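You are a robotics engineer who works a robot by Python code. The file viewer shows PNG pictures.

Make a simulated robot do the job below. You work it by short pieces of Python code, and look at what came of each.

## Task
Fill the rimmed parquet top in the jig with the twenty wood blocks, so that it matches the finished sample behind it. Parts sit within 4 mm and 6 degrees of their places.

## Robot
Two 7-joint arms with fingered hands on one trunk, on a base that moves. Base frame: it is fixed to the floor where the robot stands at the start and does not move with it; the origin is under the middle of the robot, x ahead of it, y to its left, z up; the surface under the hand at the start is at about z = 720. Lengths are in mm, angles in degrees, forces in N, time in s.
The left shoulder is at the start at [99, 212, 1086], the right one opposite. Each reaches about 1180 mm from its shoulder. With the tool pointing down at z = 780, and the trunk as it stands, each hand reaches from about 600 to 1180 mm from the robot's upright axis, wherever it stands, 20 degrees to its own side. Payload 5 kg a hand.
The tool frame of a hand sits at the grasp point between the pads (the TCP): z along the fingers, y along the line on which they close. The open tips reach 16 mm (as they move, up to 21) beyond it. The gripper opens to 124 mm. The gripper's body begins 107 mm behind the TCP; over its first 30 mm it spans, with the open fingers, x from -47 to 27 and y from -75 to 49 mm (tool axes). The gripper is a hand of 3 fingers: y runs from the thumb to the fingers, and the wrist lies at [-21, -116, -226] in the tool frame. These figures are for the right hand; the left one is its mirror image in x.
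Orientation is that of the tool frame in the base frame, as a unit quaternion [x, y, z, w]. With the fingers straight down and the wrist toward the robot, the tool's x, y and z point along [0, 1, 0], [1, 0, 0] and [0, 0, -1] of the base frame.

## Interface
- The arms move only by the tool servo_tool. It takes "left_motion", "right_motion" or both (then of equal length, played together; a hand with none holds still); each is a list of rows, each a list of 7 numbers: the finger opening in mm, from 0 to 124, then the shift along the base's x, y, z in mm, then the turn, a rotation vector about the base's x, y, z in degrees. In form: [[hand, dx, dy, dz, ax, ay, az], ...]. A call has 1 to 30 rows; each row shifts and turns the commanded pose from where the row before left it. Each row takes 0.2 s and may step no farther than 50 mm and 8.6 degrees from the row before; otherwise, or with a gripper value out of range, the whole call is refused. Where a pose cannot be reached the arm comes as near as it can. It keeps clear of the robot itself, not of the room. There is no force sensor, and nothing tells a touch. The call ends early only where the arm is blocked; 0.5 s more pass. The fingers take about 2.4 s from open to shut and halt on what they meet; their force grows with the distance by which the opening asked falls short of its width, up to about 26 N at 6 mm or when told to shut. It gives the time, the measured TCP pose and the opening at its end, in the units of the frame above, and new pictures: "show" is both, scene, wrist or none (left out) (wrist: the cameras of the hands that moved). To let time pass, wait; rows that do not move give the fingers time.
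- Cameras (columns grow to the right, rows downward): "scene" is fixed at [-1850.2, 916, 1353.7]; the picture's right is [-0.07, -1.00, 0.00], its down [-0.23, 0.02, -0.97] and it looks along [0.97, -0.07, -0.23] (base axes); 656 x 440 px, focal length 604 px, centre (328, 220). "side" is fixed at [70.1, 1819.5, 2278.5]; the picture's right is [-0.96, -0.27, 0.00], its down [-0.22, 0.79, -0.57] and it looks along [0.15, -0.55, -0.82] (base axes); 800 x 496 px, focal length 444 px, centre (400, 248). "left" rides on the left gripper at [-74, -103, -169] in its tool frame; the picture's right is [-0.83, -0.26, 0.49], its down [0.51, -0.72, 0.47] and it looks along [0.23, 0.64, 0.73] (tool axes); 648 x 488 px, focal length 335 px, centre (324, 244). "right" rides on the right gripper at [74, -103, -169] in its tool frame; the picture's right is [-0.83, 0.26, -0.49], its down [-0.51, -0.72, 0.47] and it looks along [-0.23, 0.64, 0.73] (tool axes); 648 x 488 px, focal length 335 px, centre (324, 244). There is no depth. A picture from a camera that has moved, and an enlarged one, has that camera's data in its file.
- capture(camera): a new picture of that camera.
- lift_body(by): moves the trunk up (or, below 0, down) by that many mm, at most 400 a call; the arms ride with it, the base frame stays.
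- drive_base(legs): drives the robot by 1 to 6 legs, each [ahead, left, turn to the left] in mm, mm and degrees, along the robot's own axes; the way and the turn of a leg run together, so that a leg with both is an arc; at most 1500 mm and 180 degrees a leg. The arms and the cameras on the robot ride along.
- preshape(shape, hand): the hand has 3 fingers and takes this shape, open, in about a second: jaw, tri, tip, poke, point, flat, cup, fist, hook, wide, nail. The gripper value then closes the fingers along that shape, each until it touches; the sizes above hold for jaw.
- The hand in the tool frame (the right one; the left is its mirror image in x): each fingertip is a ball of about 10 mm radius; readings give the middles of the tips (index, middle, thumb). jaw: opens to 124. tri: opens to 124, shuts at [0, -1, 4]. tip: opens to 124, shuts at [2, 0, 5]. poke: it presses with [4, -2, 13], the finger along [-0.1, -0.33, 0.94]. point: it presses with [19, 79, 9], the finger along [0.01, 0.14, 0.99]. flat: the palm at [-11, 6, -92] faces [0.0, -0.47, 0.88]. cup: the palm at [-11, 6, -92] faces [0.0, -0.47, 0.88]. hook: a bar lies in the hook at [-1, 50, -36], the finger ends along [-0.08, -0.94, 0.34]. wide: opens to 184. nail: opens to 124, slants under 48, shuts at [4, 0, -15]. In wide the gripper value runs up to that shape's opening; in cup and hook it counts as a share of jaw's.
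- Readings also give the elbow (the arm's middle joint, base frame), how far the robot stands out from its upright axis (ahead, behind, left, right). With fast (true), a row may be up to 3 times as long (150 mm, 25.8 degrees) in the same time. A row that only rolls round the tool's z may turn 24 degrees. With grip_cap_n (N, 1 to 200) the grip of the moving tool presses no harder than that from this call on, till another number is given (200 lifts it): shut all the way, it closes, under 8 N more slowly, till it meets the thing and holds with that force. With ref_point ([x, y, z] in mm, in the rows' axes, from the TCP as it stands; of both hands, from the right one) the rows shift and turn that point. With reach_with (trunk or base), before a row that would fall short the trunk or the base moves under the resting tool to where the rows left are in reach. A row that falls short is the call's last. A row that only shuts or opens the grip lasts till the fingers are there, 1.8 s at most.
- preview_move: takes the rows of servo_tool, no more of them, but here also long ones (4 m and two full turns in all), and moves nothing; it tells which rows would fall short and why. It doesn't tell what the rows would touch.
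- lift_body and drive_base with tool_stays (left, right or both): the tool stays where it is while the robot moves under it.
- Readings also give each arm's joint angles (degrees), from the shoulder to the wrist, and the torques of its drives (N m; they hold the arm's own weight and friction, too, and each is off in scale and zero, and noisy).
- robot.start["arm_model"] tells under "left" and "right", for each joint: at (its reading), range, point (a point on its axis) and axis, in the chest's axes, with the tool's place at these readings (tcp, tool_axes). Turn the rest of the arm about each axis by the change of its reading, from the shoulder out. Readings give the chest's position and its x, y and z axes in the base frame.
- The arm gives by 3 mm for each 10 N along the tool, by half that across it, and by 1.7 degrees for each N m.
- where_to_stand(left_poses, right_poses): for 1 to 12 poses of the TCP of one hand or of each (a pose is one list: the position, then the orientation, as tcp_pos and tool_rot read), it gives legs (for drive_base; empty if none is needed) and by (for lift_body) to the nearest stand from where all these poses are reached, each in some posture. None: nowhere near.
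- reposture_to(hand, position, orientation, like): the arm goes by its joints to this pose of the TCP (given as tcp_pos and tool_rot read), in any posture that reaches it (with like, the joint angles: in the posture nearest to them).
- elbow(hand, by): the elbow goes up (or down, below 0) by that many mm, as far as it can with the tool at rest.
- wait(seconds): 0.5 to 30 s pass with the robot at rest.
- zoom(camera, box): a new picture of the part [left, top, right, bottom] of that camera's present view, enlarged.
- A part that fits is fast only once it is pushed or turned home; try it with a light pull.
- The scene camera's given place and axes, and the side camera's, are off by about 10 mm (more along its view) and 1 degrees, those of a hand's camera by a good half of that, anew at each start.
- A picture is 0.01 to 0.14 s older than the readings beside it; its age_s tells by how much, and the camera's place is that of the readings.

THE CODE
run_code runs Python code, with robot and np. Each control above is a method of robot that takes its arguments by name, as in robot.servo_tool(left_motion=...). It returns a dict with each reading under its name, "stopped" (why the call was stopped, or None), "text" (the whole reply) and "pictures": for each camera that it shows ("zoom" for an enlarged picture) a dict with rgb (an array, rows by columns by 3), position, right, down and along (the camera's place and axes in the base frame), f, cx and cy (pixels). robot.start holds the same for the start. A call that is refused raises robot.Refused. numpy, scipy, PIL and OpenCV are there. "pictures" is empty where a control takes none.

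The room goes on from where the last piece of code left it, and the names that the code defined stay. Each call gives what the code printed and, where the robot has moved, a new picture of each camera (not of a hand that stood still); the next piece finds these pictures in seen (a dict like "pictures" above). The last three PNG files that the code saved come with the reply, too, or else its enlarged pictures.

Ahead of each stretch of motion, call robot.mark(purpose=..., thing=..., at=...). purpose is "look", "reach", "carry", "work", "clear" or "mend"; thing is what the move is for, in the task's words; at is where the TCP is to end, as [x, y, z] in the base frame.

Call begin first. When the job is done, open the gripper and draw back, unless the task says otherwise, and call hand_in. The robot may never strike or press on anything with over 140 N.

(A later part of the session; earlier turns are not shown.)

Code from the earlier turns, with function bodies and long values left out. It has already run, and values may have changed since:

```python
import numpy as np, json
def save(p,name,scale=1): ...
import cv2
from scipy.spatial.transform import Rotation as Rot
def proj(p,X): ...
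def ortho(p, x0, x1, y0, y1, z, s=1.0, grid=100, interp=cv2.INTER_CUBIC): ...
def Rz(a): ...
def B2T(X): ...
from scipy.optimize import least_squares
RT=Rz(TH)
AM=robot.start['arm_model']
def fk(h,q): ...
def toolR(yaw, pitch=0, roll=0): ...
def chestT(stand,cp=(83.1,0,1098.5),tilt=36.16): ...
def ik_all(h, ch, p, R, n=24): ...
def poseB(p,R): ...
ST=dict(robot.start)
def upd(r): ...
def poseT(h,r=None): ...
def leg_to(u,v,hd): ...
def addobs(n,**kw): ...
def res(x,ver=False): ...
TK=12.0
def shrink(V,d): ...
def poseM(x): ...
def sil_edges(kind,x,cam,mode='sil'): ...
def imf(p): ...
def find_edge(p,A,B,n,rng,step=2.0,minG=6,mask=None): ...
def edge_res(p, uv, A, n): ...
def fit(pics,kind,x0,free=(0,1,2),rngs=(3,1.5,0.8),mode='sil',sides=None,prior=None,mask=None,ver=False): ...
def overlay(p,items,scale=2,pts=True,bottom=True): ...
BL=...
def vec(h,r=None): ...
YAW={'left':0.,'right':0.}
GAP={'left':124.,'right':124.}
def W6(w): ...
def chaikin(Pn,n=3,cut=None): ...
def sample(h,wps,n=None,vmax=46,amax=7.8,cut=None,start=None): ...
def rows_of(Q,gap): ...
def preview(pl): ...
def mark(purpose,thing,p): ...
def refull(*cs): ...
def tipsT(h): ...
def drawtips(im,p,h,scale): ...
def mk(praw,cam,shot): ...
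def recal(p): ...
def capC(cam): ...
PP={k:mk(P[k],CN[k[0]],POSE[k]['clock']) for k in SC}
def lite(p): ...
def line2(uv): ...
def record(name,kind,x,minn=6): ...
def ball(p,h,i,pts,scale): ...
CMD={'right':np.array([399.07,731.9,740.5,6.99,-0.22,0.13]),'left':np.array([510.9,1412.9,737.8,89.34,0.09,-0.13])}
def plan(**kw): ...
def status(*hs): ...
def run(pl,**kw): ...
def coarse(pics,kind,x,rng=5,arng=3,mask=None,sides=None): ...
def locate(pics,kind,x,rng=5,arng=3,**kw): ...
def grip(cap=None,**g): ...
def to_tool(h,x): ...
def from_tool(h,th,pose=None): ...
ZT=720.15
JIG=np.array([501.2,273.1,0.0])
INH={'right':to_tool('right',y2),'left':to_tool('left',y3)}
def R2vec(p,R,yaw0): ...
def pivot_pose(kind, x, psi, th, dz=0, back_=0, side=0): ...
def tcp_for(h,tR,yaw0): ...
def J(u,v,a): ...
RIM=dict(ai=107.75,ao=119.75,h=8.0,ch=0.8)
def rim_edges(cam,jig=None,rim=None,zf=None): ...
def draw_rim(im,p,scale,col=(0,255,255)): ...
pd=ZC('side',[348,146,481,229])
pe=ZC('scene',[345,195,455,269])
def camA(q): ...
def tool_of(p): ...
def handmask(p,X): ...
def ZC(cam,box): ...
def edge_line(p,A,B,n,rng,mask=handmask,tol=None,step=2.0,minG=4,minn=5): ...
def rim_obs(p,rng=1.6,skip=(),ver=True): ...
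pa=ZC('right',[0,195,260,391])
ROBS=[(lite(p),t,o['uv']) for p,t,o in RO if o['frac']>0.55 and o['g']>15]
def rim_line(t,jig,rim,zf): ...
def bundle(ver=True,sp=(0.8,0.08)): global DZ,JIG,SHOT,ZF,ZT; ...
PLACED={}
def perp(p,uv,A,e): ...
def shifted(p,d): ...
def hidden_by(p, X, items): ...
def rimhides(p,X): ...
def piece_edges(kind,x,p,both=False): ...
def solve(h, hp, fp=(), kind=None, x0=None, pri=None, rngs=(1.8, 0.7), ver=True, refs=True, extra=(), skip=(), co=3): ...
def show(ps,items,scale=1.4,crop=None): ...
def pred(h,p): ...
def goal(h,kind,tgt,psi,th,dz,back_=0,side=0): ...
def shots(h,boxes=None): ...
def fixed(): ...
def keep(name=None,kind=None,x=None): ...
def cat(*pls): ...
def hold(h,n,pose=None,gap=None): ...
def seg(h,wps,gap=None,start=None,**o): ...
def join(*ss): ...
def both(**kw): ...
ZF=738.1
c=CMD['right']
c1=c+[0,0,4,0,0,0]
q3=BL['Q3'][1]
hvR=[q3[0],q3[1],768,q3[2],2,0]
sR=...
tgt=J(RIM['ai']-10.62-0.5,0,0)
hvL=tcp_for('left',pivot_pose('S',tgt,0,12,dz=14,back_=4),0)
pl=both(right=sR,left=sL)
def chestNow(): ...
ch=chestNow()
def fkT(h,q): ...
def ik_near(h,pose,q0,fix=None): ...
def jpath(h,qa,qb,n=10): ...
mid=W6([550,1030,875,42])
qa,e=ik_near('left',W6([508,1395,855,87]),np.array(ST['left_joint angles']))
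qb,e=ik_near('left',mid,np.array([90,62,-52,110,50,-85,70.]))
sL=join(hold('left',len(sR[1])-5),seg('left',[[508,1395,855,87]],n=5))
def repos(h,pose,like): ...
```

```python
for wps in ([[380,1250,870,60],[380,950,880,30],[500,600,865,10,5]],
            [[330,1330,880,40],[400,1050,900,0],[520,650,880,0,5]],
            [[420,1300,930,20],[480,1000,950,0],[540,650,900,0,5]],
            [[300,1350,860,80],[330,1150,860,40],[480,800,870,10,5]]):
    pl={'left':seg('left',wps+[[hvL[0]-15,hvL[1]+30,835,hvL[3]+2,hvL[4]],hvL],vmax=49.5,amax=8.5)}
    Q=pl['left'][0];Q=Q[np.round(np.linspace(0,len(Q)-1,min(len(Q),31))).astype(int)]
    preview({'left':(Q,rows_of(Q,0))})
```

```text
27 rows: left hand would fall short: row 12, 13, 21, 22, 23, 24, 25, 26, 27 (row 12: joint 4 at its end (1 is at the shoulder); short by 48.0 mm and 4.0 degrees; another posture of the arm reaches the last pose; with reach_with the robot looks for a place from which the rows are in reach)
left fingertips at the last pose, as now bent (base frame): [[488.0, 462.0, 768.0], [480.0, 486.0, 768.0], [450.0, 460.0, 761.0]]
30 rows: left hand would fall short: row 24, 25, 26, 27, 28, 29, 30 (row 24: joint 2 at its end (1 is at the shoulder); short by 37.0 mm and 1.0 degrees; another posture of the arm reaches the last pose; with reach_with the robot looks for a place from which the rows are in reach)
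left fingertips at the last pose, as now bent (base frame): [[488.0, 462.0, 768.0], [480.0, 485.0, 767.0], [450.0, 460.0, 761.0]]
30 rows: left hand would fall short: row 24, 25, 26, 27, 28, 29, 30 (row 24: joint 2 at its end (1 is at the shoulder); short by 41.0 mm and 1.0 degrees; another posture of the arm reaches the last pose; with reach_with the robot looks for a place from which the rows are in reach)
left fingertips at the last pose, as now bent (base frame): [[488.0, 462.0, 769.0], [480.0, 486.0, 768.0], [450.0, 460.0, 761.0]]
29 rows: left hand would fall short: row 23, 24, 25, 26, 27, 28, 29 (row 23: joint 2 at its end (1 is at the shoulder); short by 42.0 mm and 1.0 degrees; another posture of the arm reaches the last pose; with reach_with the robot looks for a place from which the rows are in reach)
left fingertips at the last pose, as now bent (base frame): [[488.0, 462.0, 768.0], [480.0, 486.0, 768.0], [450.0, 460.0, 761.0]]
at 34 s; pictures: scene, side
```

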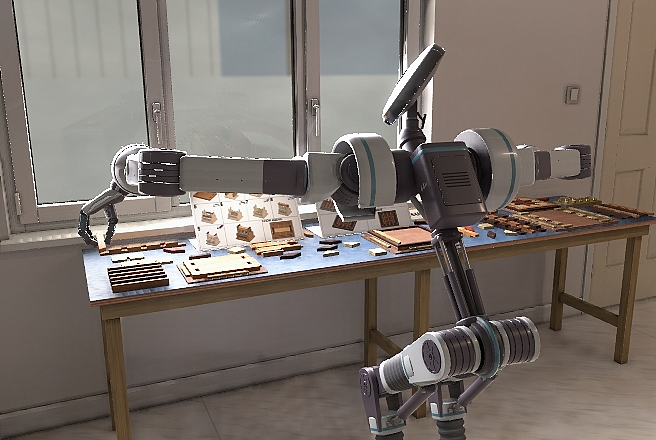

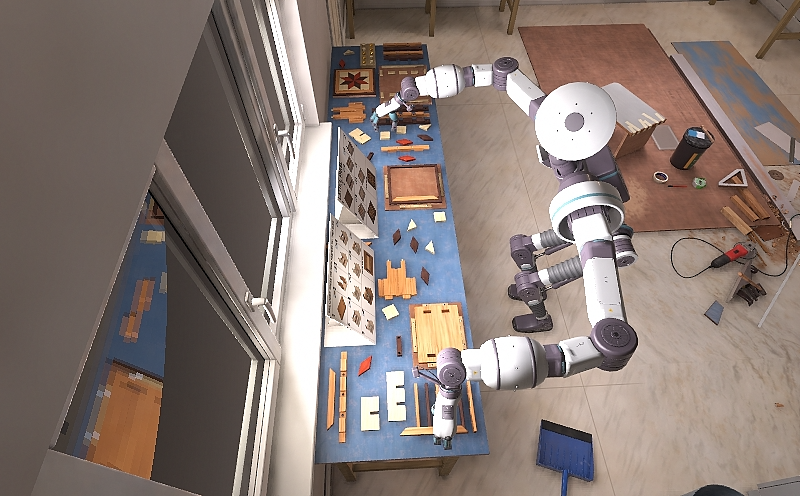

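```python
qa=np.array(ST['left_joint angles'])
mark('carry','border strip',hvL)
for pose,like in (([500,1200,880,50],[80,75,-40,115,50,-90,75]),([520,1150,900,20],[75,68,-35,110,55,-85,45]),([500,1250,900,70],[95,80,-50,110,45,-95,100]),([520,1150,900,20],[55,55,-5,110,60,-95,20])):
    pose=W6(pose);qb,e=ik_near('left',pose,np.array(like,float))
    T=[fkT('left',qa+(qb-qa)*s)[0] for s in np.linspace(0,1,21)];print(pose,qb.round(),round(e,1),'min z',np.min(T,0)[2].round(),'max u',np.max(T,0)[0].round())
    if e>1 or np.min(T,0)[2]<810: continue
    try: r=repos('left',pose,qb);break
    except robot.Refused as ex: print('refused',ex)
```

```text
[ 500. 1200.  880.   50.    0.    0.] [ 80.  95. -44. 113.  57. -79.  77.] 0.0 min z 852.0 max u 511.0
left [ 500.85 1200.25  879.3    50.06    0.09    0.13] err [ 0.85  0.25 -0.7   0.06  0.09  0.13] gap 17.6 
    q [76.1, 95.6, -40.4, 112.8, 57.7, -78.3, 77.5] elbow [  -9. 1264. 1120.] tips [[-8.8, 16.9, 4.3], [14.8, 18.2, 4.7], [0.1, -18.7, 3.1]]
at 38 s; pictures: scene, left, side
```

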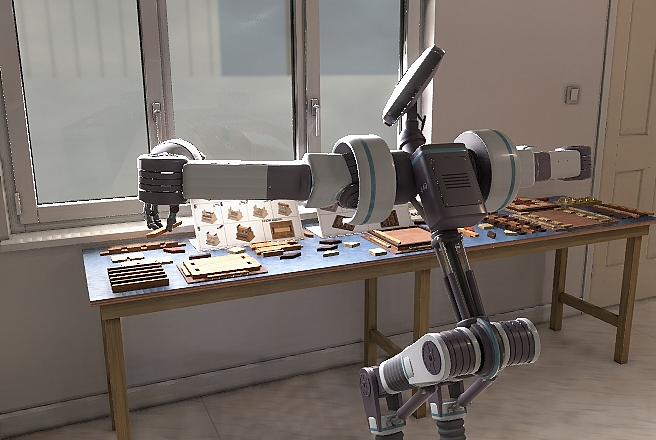

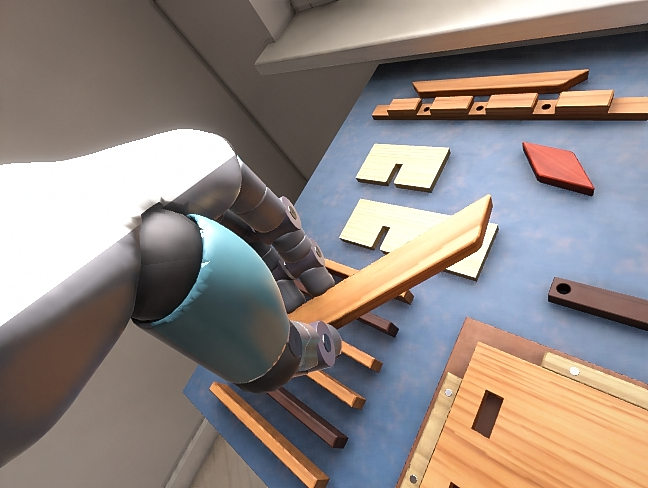

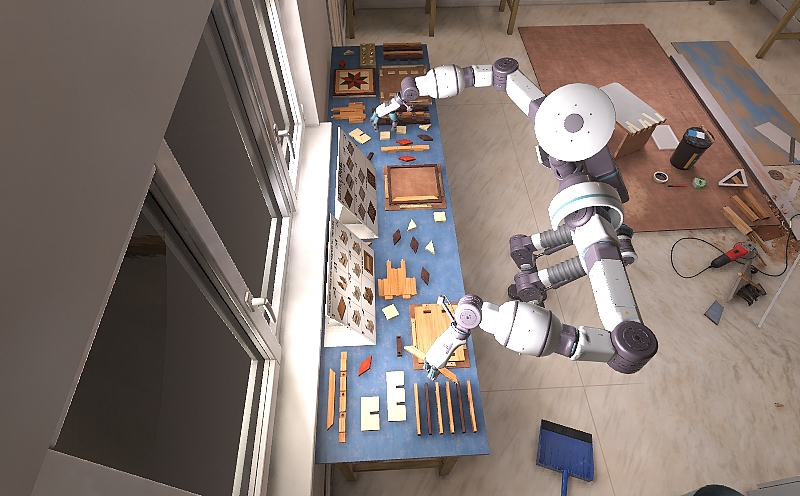

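```python
pS=ZC('left',[360,0,648,217]);pS2=ZC('left',[245,30,405,150])
x=locate(pS,'S',BL['S3'][1],ver=True);x1=locate(pS,'R',BL['Rr1'][1],ver=True)
save(pS,'a.png',2);save(pS2,'b.png',1.5)
pl={'left':seg('left',[[520,850,880,20,3],[hvL[0]-15,hvL[1]+30,840,hvL[3]+2,hvL[4]],hvL],vmax=47)};preview(pl)
```

```text
S [ 854.74 1242.97   -0.56  719.81    0.      0.  ] [(0, 71, 102, 0.11), (1, 11, 11, 0.06), (2, 50, 71, 0.03), (3, 10, 11, 0.11)]
R [ 738.48 1134.96   55.51  719.81    0.      0.  ] [(0, 20, 20, 0.06), (1, 20, 20, 0.07), (2, 20, 20, 0.06), (3, 20, 20, 0.07)]
23 rows: every row is in reach
left fingertips at the last pose, as now bent (base frame): [[489.0, 462.0, 769.0], [482.0, 485.0, 769.0], [451.0, 460.0, 763.0]]
at 38 s; pictures: scene, side, a.png, b.png
```

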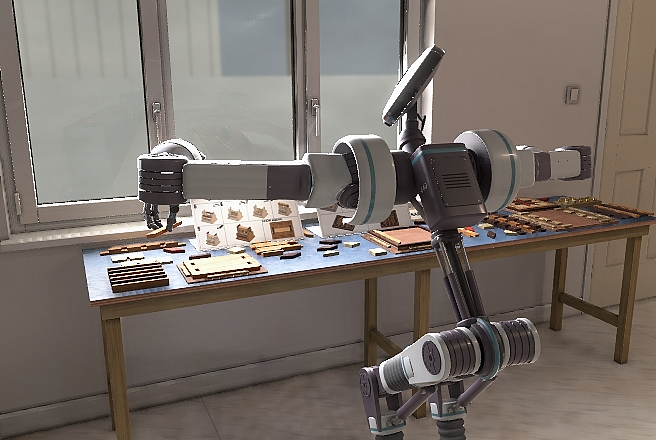

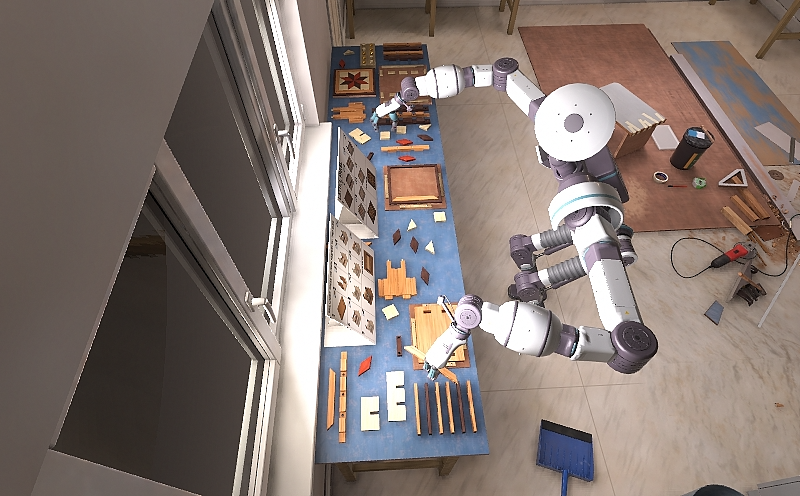

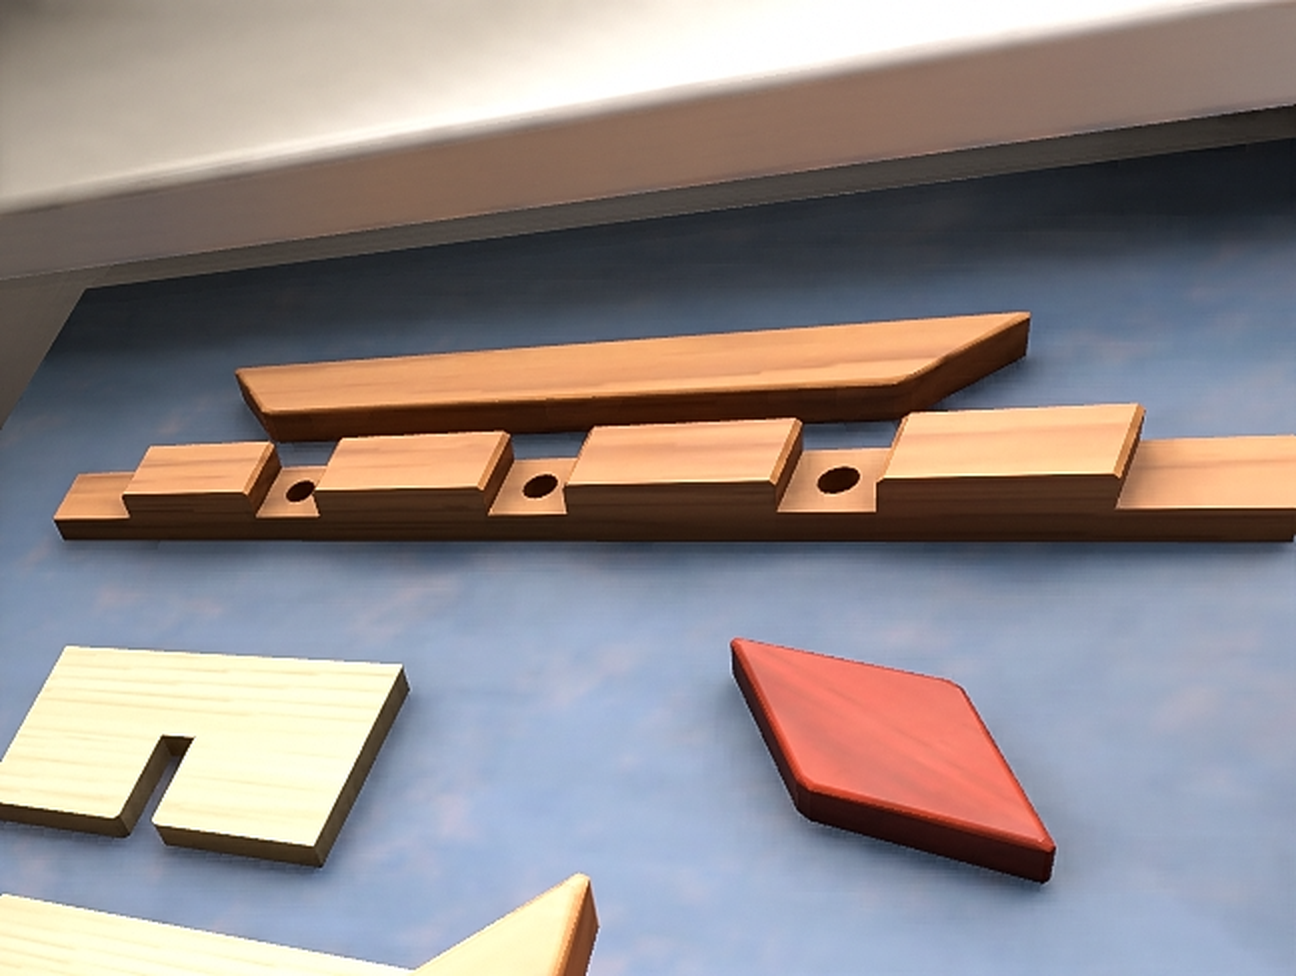

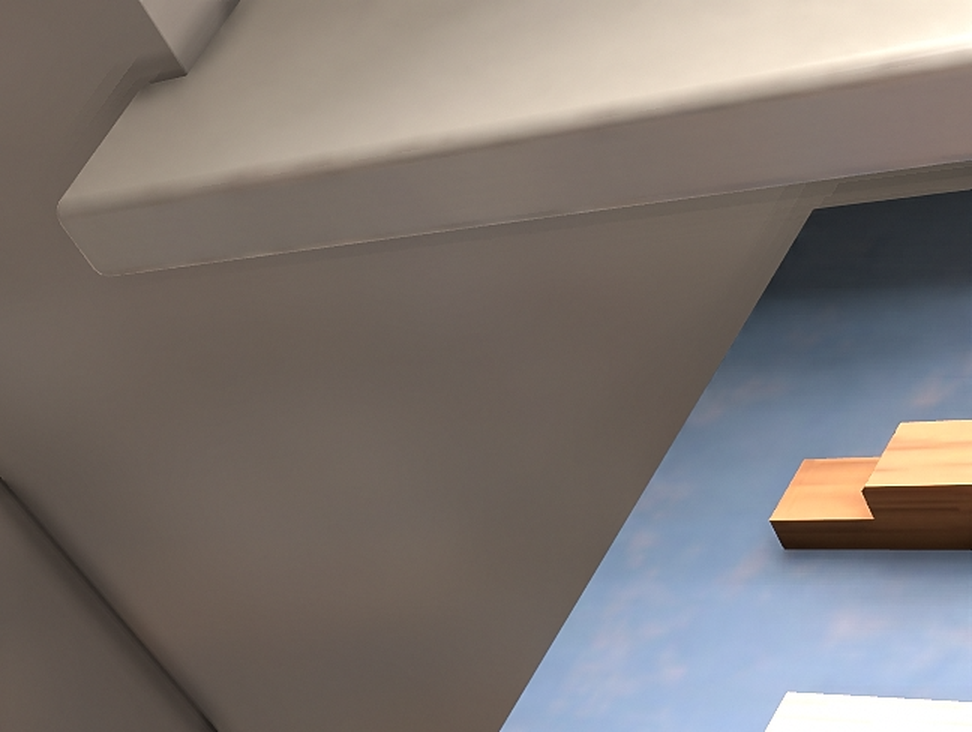

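```python
def meas(name,fp=None,rngs=(1.6,.8)):
    k,x0=PLACED.pop(name);fp=fp or fixed()
    x=solve('left',[],fp,k,np.r_[x0[:3],ZF,0,0],pri=[5,5,5,.05,.05,.05],rngs=rngs);PLACED[name]=(k,np.r_[x[:3],ZF,0,0]);return x
x=meas('left strip')
mark('carry','border strip',hvL)
r=run(pl)
hp=shots('left');fp=fixed()
x=solve('left',hp,fp,'S',pred('left',hp[0]),pri=[3,3,3,2,2,2])
save(show([hp[2],hp[1]],[('S',x,(255,255,0))]),'a.png');save(show(fp,[('S',x,(255,255,0))]),'b.png')
```

```text
piece [502.12 369.58  90.19 738.1    0.01   0.  ] sd [0.35 0.15 0.18 0.05 0.05 0.05]
(side, 1)n14:0.02/0.11  (side, 2)n108:-0.07/-0.13  (side, 3)n14:-0.02/0.11  (scene, 2)n108:-0.02/0.01  (scene, 3)n13:0.03/0.12
shot [0. 0. 0. 0. 0. 0.]
left [593.9  289.54 769.    -2.3   11.57   1.19] err [ 0.15  0.51 -0.41  0.01  0.01 -0.03] gap 19.5 
    q [100.0, 2.3, -75.3, 92.0, 14.7, -95.8, 76.1] elbow [381. 742. 882.] tips [[-8.8, 16.9, 4.3], [14.8, 18.2, 4.7], [0.1, -18.7, 3.1]]
piece [594.47 272.81  -0.59 751.88   0.17 -12.33] sd [0.15 0.13 0.1  0.13 0.08 0.77]
(3, ib)n47:0.15/0.07  (3, ot)n40:-0.17/-0.23  (1, ot2)n31:-0.00/0.05  (left strip, 0)n27:-0.08/-0.06  (left strip, 2)n19:-0.09/-0.08  (3, ib)n7:0.07/0.08  (left, 0)n38:-0.03/-0.08  (left, 2)n36:-0.06/-0.10  (left, 3)n14:0.04/-0.08  (left, 0)n63:-0.06/-0.13  (left, 2)n59:0.02/-0.10  (left, 3)n14:0.04/-0.07  (side, 0)n100:-0.05/0.39  (side, 1)n13:-0.07/-0.00  (side, 2)n91:0.10/0.20  (scene, 0)n116:-0.04/-0.35  (scene, 1)n13:-0.15/-0.07  (scene, 2)n88:-0.20/-0.21  (scene, 3)n14:0.05/0.13
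shot [-0.38 -0.23  1.1  -0.04 -0.05 -0.03]
true tcp [595.61 289.25 767.35  -2.26  11.58   1.25] - cmd [ 1.86  0.21 -2.06  0.04  0.02  0.03]
at 43 s; pictures: scene, left, side, a.png, b.png
```

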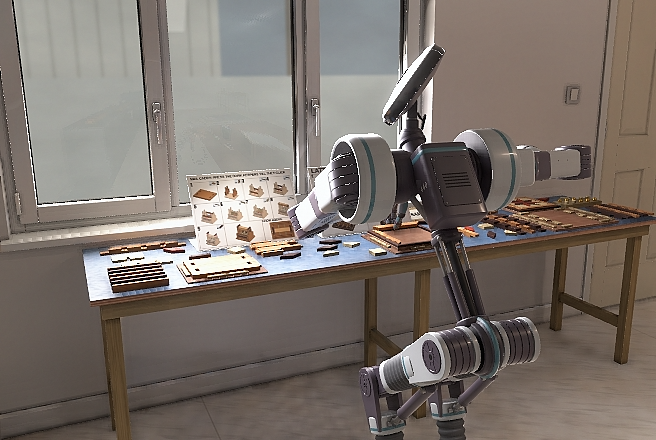

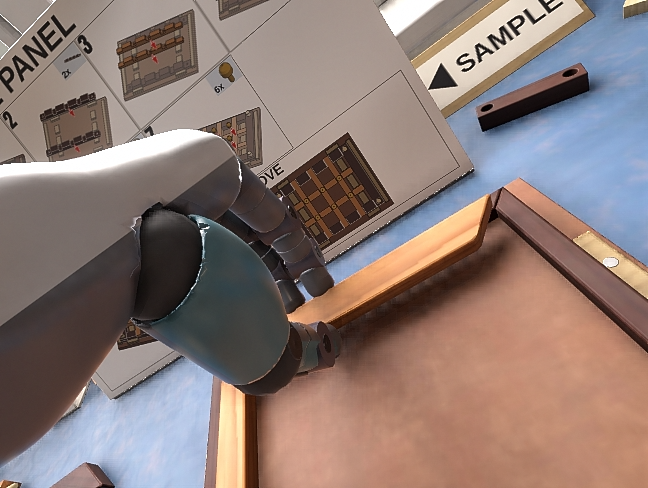

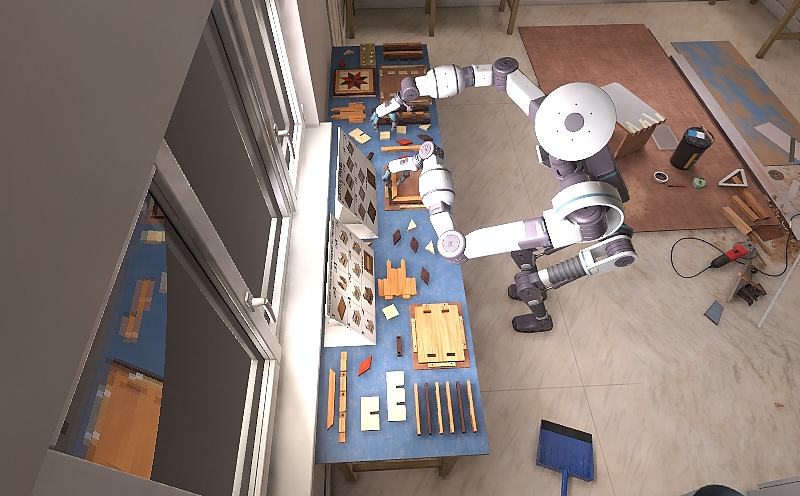

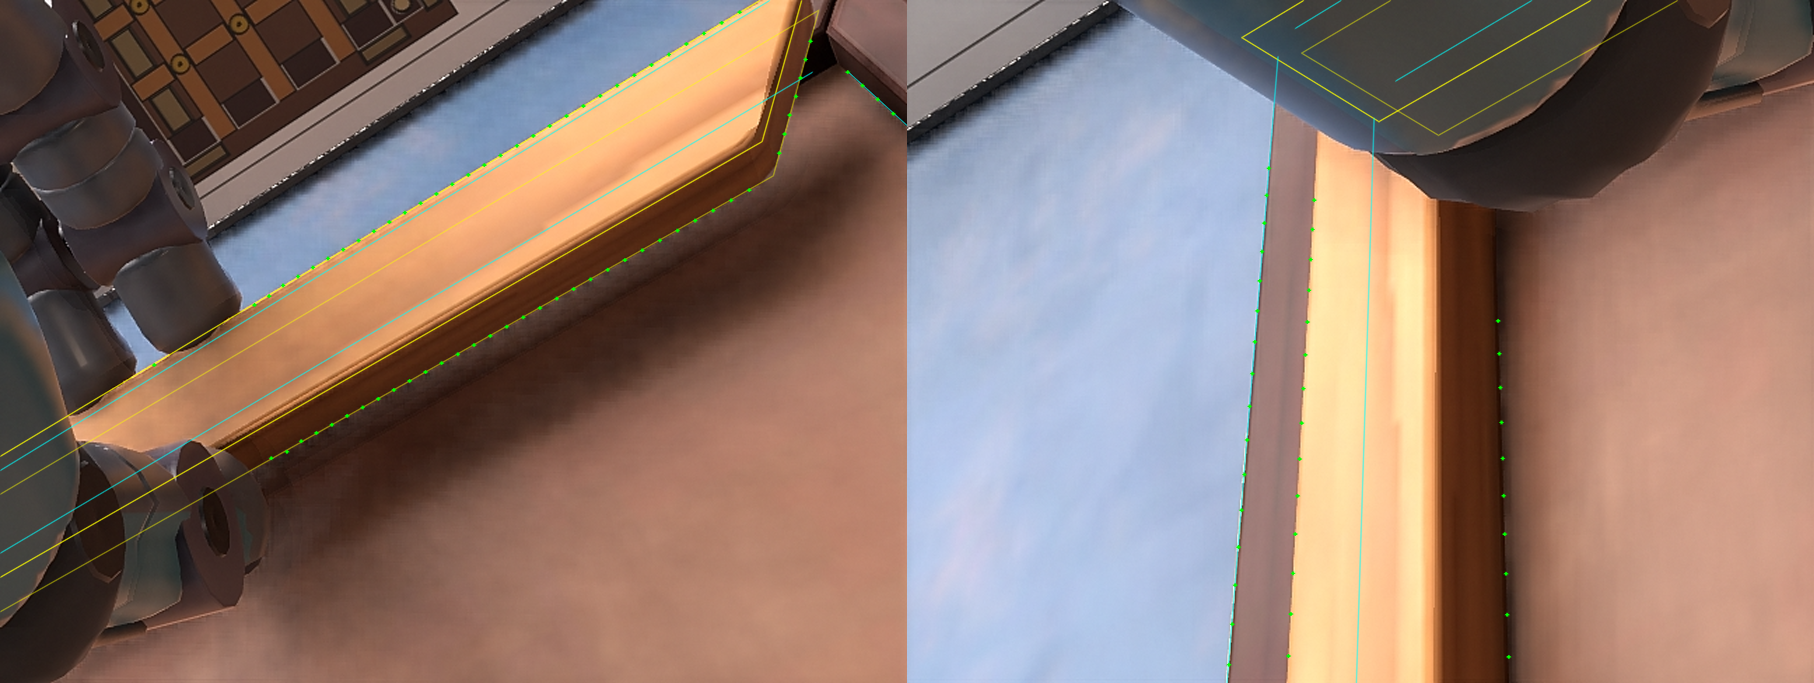

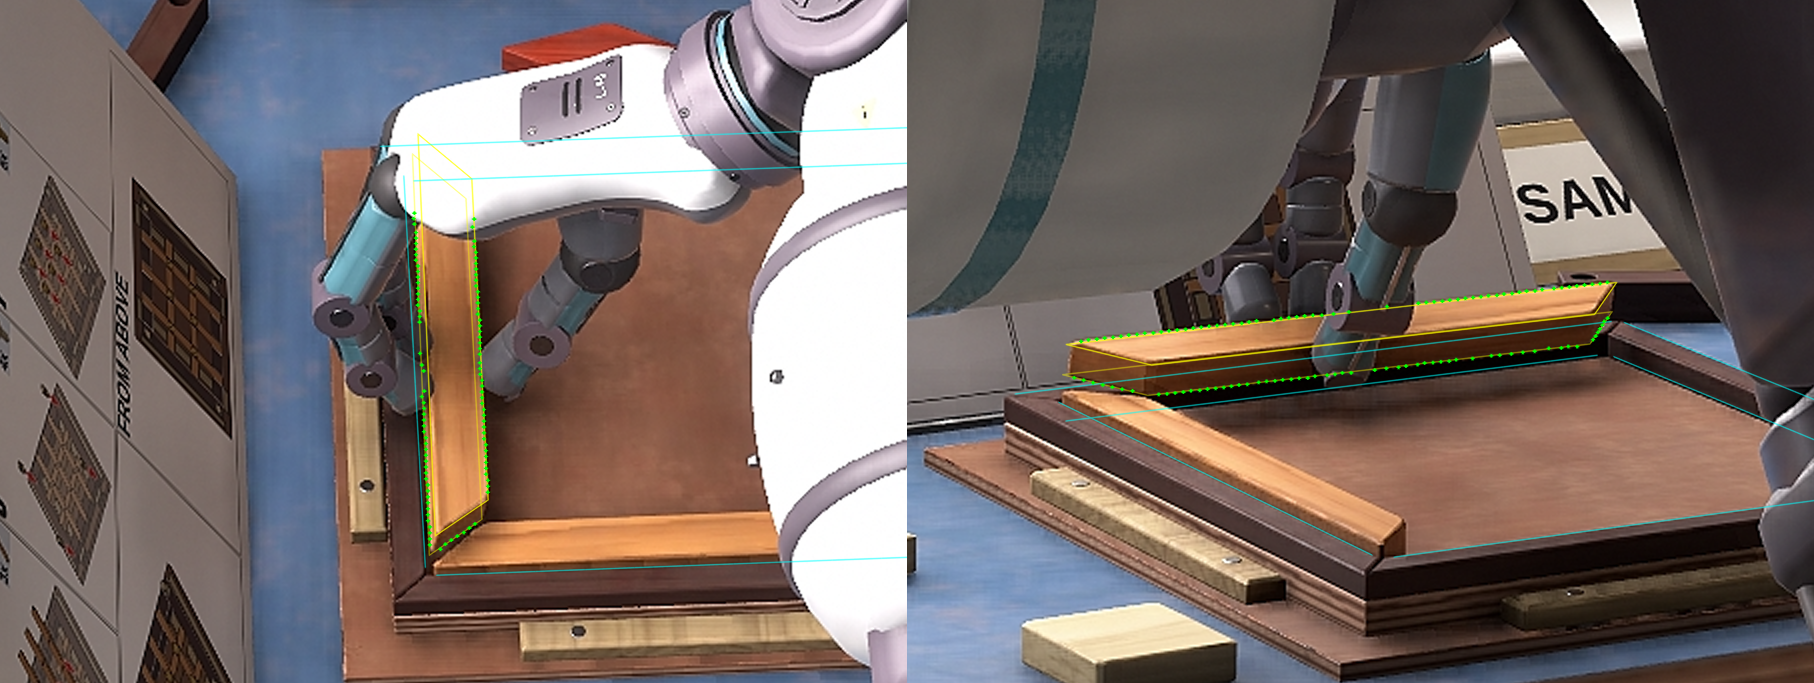

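```python
keep()
ROBS=[o for o in ROBS if not(o[0]['cam']=='side' and o[1] in((0,'it'),(2,'ot'),(2,'ib')))]
bundle()
ps=ZC('side',[348,146,481,229]);im=draw_rim(cv2.resize(pd['rgb'],None,fx=6,fy=6,interpolation=cv2.INTER_CUBIC),recal(pd),6)
save(np.hstack([im[1300:1700,1350:1750],im[1300:1700,3100:3500]]),'a.png',2)
print(bundle.OB['S1@0'],bundle.OB['S1@1'])
```

```text
left [ 1.24  2.24  2.26 -0.35  0.27 -0.52] [0.82 0.77 0.88 0.07 0.08 0.07]
right [ 3.98 -1.14  1.81  0.26  0.16 -0.15] [0.72 0.67 0.74 0.05 0.06 0.05]
scene [-2.73  0.45 -0.59 -0.32  0.33  0.56] [2.67 1.73 2.07 0.04 0.07 0.03]
side [10.78  1.8  -2.44  0.07 -0.06 -0.27] [1.9  1.62 1.44 0.04 0.06 0.05]
ZT ZF JIG ai ao h ch [719.64 737.43 502.83 273.01   0.08 107.47 120.45   8.97   1.24] [0.92 0.94 0.49 0.45 0.05 0.08 0.1  0.2  0.23] rms 0.63
[("(1, 'it')side", 3.3), ("(1, 'it')side", 5.3)]
('left', 0.0) [-0.52  0.37  0.48  0.03 -0.04 -0.03]
('left', 5.1) [ 0.33 -0.9   0.34  0.05  0.05  0.03]
('left', 8.6) [ 0.63  0.45 -0.76 -0.03  0.03 -0.01]
('left', 43.1) [-0.39  0.16  0.03 -0.06 -0.03 -0.01]
('right', 0.0) [-0.55 -0.4  -0.08  0.06 -0.07 -0.04]
('right', 5.1) [ 0.5   1.29  0.09 -0.09 -0.03  0.03]
('right', 8.6) [ 0.23  0.34 -0.61 -0.    0.03  0.02]
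('right', 25.2) [ 0.2  -0.15 -0.03 -0.02  0.07 -0.06]
('right', 28.3) [-0.4  -0.77  0.65  0.05  0.03  0.04]
('right', 29.2) [ 0.17 -0.35  0.06  0.01 -0.02  0.01]
[502.54 369.2   90.07] [502.56 369.2   90.08]
at 43 s; pictures: a.png
```

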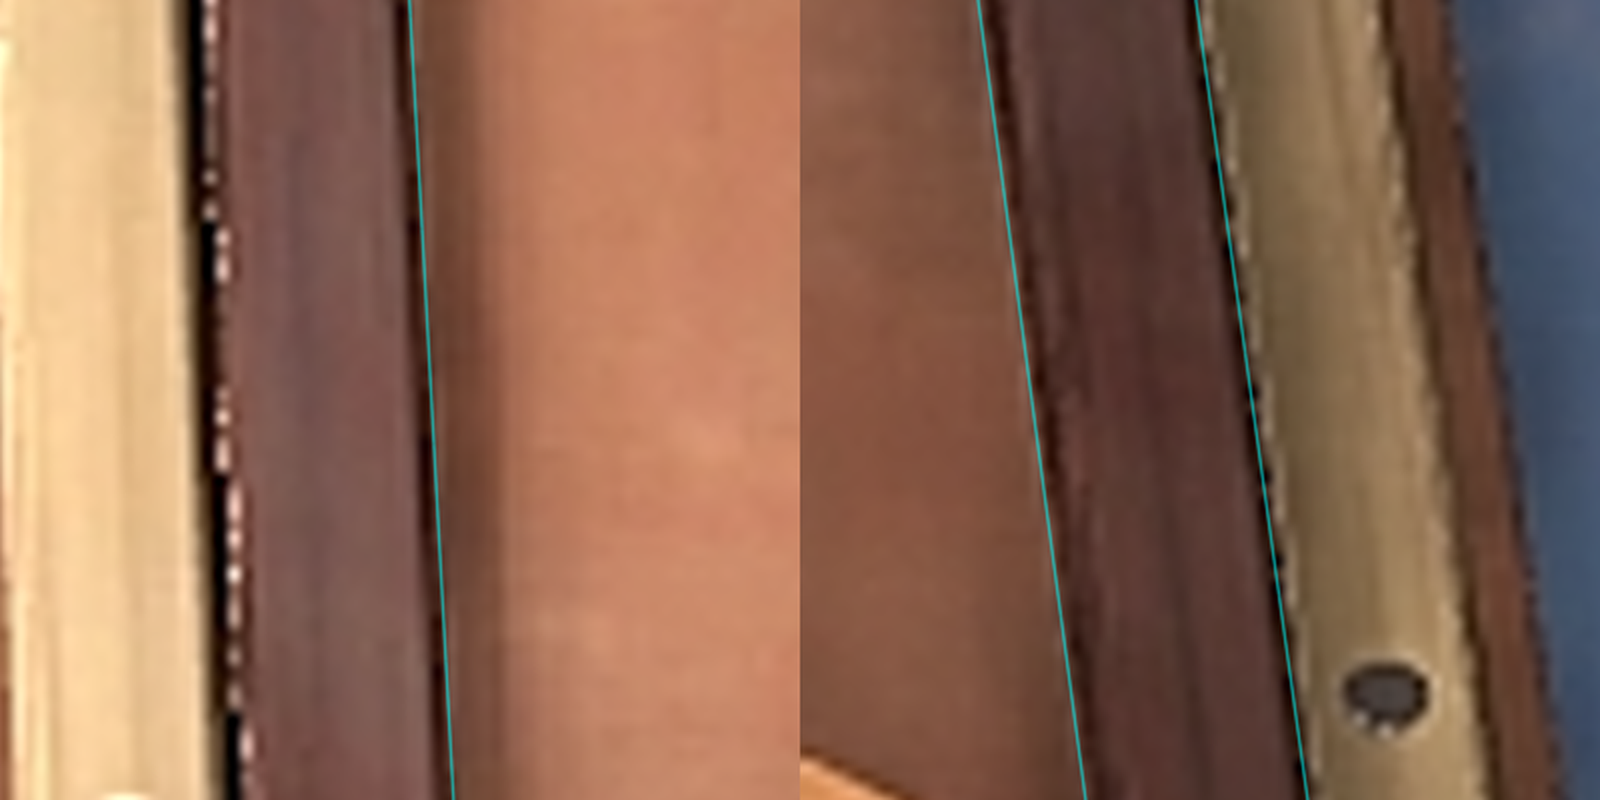

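```python
for n,v in bundle.OB.items():
    if n in BL and n not in('S1','S4'): BL[n]=(BL[n][0],np.r_[v,ZT,0,0])
PLACED['left strip']=('S',np.array([502.6,369.35,90.1,ZF,0,0]))
for p in hp+fp: recal(p)
x=solve('left',hp,fp,'S',x+[.6,0,0,-.6,0,0],pri=[3,3,3,2,2,2]);print(INH['left'][0],INH['right'][0])
tgt=J(RIM['ai']-10.62-0.5,-0.5,0)
g=goal('left','S',tgt,0,6,7.0);m=goal('left','S',tgt,0,7,12,0.6,-.3);print(tgt,g,m)
mark('carry','border strip',g)
r=run({'left':seg('left',[m,g],n=3)})
hp=shots('left');fp=fixed()
x=solve('left',hp,fp,'S',pred('left',hp[0]),pri=[3,3,3,1,1,1],co=1.5)
def want(kind,tgt,psi,th,dz):
    t_,R_=pivot_pose(kind,tgt,psi,th,dz);w=t_+R_@[0,0,TK];return np.array([w[0],w[1],tgt[2],w[2]-TK])
print('off',x[:4]-want('S',tgt,0,6,7))
save(show([hp[2],hp[1]],[('S',x,(255,255,0))]),'a.png');save(show(fp,[('S',x,(255,255,0))]),'b.png')
```

```text
piece [595.17 273.53  -0.53 751.47  -0.11 -10.76] sd [0.17 0.16 0.11 0.17 0.1  0.92]
(3, ib)n46:0.01/0.02  (3, ot)n40:-0.01/-0.00  (1, ot2)n31:0.09/0.24  (left strip, 0)n27:-0.43/-0.27  (left strip, 2)n19:0.15/0.27  (3, ib)n6:0.02/0.04  (left, 0)n38:-0.02/-0.09  (left, 2)n36:-0.04/-0.09  (left, 3)n14:-0.03/-0.05  (left, 0)n64:-0.05/-0.17  (left, 2)n59:0.04/-0.09  (left, 3)n14:-0.02/-0.03  (side, 0)n97:-0.28/0.17  (side, 1)n13:-0.92/-1.05  (side, 2)n89:0.14/0.22  (scene, 0)n120:-0.43/-0.71  (scene, 1)n10:-0.18/-0.22  (scene, 2)n88:0.44/-0.41  (scene, 3)n14:-0.16/0.02
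shot [-0.67 -0.52  1.27 -0.03 -0.09 -0.17]
true tcp [595.98 289.38 767.61  -2.14  11.64   1.16] - cmd [ 2.23  0.35 -1.8   0.16  0.08 -0.06]
[-16.15  -1.24  15.69] [-0.08 -9.17 21.62]
[599.18 272.64   0.08] [596.63 288.14 763.39  -1.69   6.81   1.18] [595.73 287.84 768.57  -1.69   7.81   1.21]
left [596.86 287.37 762.7   -1.65   6.98   1.16] err [ 0.23 -0.77 -0.69  0.04  0.17 -0.02] gap 19.5 
    q [99.7, 1.4, -73.2, 89.3, 18.5, -96.0, 74.2] elbow [383. 735. 882.] tips [[-8.8, 16.9, 4.3], [14.8, 18.2, 4.7], [0.1, -18.7, 3.1]]
piece [596.14 272.99  -0.87 744.82  -0.66  -6.09] sd [0.21 0.19 0.12 0.26 0.22 0.82]
(3, ib)n47:-0.02/0.01  (3, ot)n36:0.03/0.04  (1, ot2)n32:0.13/0.19  (left strip, 0)n28:-0.36/-0.25  (left strip, 2)n20:0.08/0.16  (0, ot)n35:-0.28/-0.41  (3, ib)n8:0.01/0.03  (left, 0)n38:-0.02/-0.06  (left, 2)n35:-0.15/-0.05  (left, 3)n14:-0.18/0.06  (left, 0)n62:-0.05/-0.04  (left, 2)n58:-0.23/-0.06  (left, 3)n14:-0.16/0.08  (side, 0)n94:-0.12/0.03  (side, 2)n99:0.55/1.25  (scene, 2)n93:0.73/-0.04  (scene, 3)n14:0.78/1.10
shot [-0.16 -0.96  0.51 -0.05 -0.01  0.13]
true tcp [596.89 288.26 761.26  -1.78   6.86   1.33] - cmd [ 0.26  0.11 -2.12 -0.09  0.06  0.15]
off [-1.73  0.35 -0.95 -0.67]
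at 44 s; pictures: scene, left, side, a.png, b.png
```

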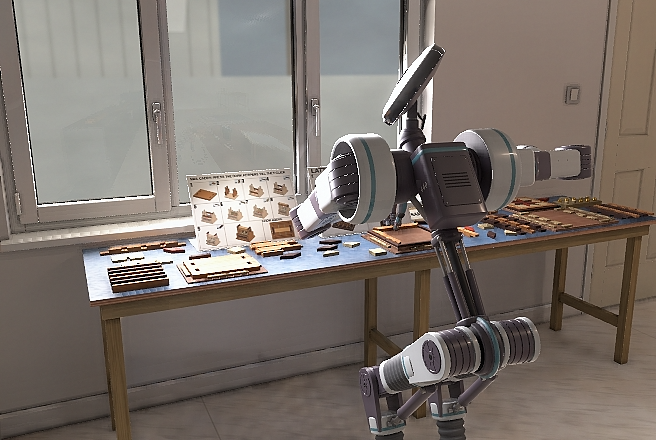

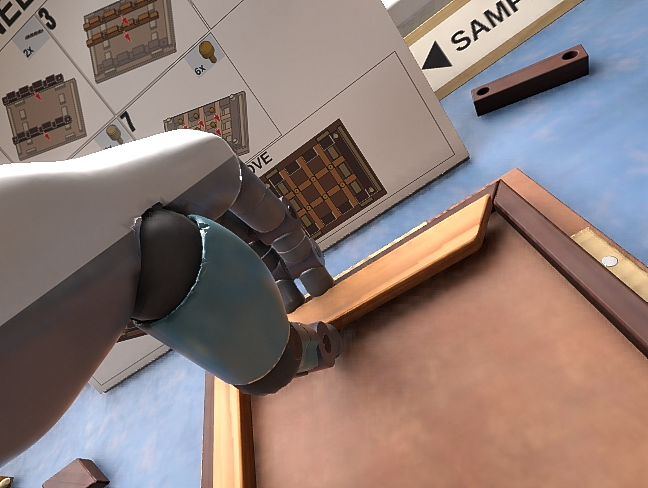

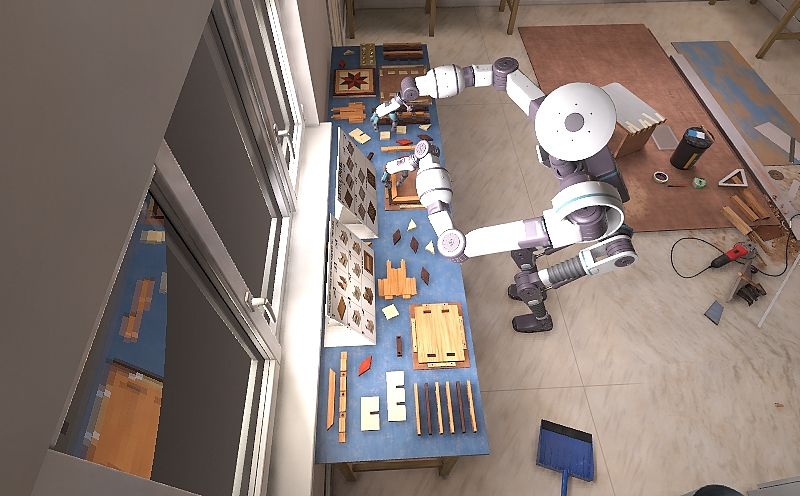

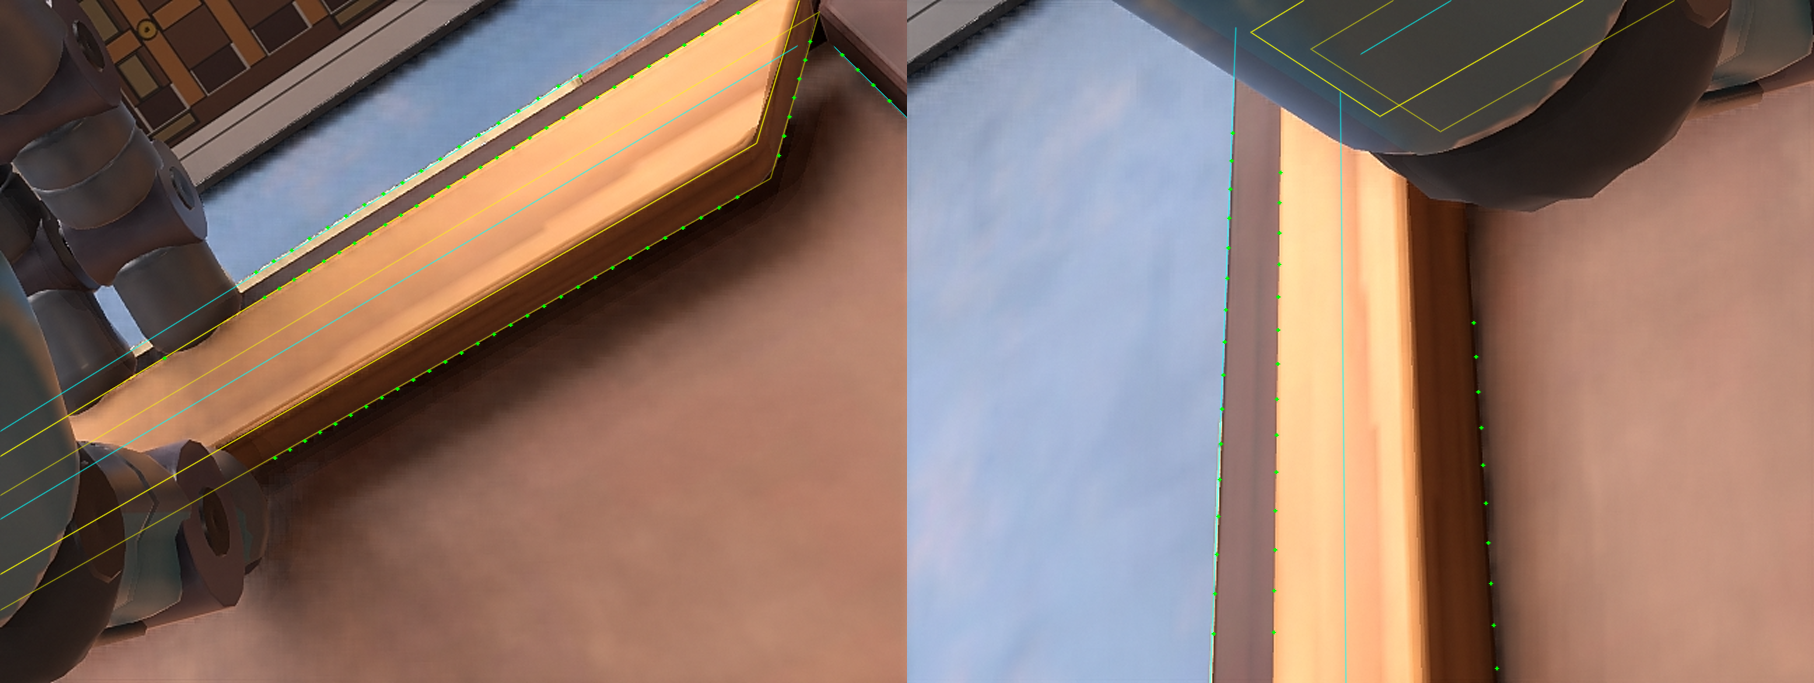

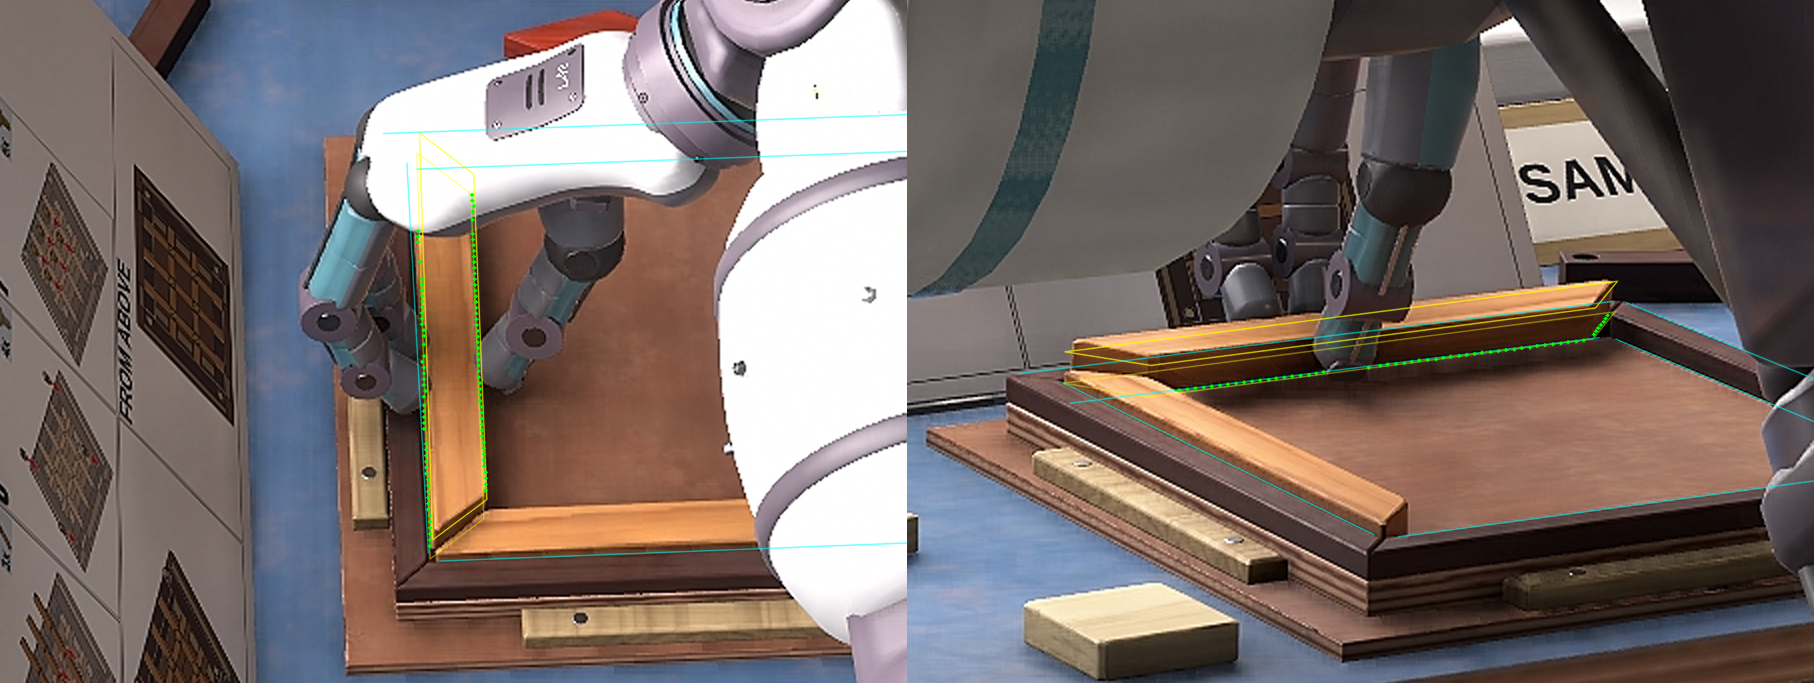

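```python
SCR=dict(a=128.4,b=51.2,z=-3.5,r=3.2)
def screws():
    out={}
    for k in range(4):
        for s in(-1,1):
            w=Rz(np.radians(JIG[2]+90*k))@[SCR['a'],s*SCR['b'],0];out[(k,s)]=np.array([JIG[0]+w[0],JIG[1]+w[1],ZF+SCR['z']])
    return out
SCW=screws()
def find_screw(p,X,rng=2.5):
    I=imf(p);H,W=I.shape[:2];c=proj(p,X)
    if (X-p['position'])@p['along']<30 or not(14<c[0]<W-14 and 14<c[1]<H-14): return None
    if handmask(p,X) or any(handmask(p,X+[a,b,0]) for a,b in((4,0),(-4,0),(0,4),(0,-4))): return None
    q=X+(p['position']-X)*(ZF+RIM['h']-X[2])/(p['position'][2]-X[2]);
    if np.abs(q[:2]-JIG[:2]).max()<RIM['ao']+2.5: return None
    s=10;hw=rng+5;im=ortho(dict(p,rgb=I),X[0]-hw,X[0]+hw,X[1]-hw,X[1]+hw,X[2],s,0,cv2.INTER_LINEAR)
    # the cleat is yellow, the screw grey or white
    f=(im[...,0]+im[...,1]-2*im[...,2])/(im.sum(-1)+30)
    yy,xx=np.mgrid[-45:46,-45:46];rr=np.hypot(xx,yy)/s;K=np.where(rr<SCR['r'],-1.,0);ring=(rr>=SCR['r'])&(rr<4.2);K[ring]=-K.sum()/ring.sum()
    M=cv2.matchTemplate(f.astype(np.float32),K.astype(np.float32),cv2.TM_CCOEFF_NORMED);i,j=np.unravel_index(M.argmax(),M.shape)
    if M.max()<.6 or min(i,j)==0 or i==M.shape[0]-1 or j==M.shape[1]-1: return None
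    Y=np.array([X[0]+hw-(i+45.5)/s,X[1]+hw-(j+45.5)/s,X[2]]);return proj(p,Y),Y-X,M.max()
cand={'pd':pd,'pe':pe,'pa':pa,'L2':PP['L2'],'R4':PP['R4'],'hp0':hp[0],'fp0':fp[0],'fp1':fp[1],'S4':PP['S4']}
for nm,p in cand.items():
    recal(p)
    for k,X in SCW.items():
        o=find_screw(p,X,4 if p['cam']=='scene' else 2.5)
        if o: print(nm,k,o[1][:2].round(2),round(float(o[2]),2))
```

```text
pd (1, -1) [0.75 2.05] 0.61
pa (2, -1) [ 0.05 -1.05] 0.76
L2 (0, -1) [-0.95 -0.25] 0.67
L2 (0, 1) [-0.95 -0.85] 0.64
L2 (1, -1) [-1.05 -0.85] 0.69
L2 (3, 1) [-1.05  0.15] 0.68
R4 (0, -1) [2.25 1.35] 0.65
R4 (1, -1) [1.65 0.85] 0.7
at 44 s; pictures: none, as the robot has not moved
```

```python
tiles=[]
for nm,k in [('pd',(0,1)),('pd',(0,-1)),('pd',(1,1)),('pd',(1,-1)),('pd',(2,1)),('pd',(2,-1)),('pa',(2,-1)),('L2',(0,1)),('L2',(1,-1)),('R4',(0,1)),('hp0',(3,1)),('pe',(1,1)),('pe',(1,-1)),('pe',(2,-1))]:
    X=SCW[k];im=ortho(cand[nm],X[0]-10,X[0]+10,X[1]-10,X[1]+10,X[2],12.5,0);cv2.circle(im,(125,125),40,(0,255,0),1);cv2.putText(im,nm+str(k),(3,15),0,.5,(255,255,255),1);tiles.append(im)
save(np.vstack([np.hstack(tiles[:7]),np.hstack(tiles[7:])]),'a.png')
```

```text
at 44 s; pictures: a.png
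```

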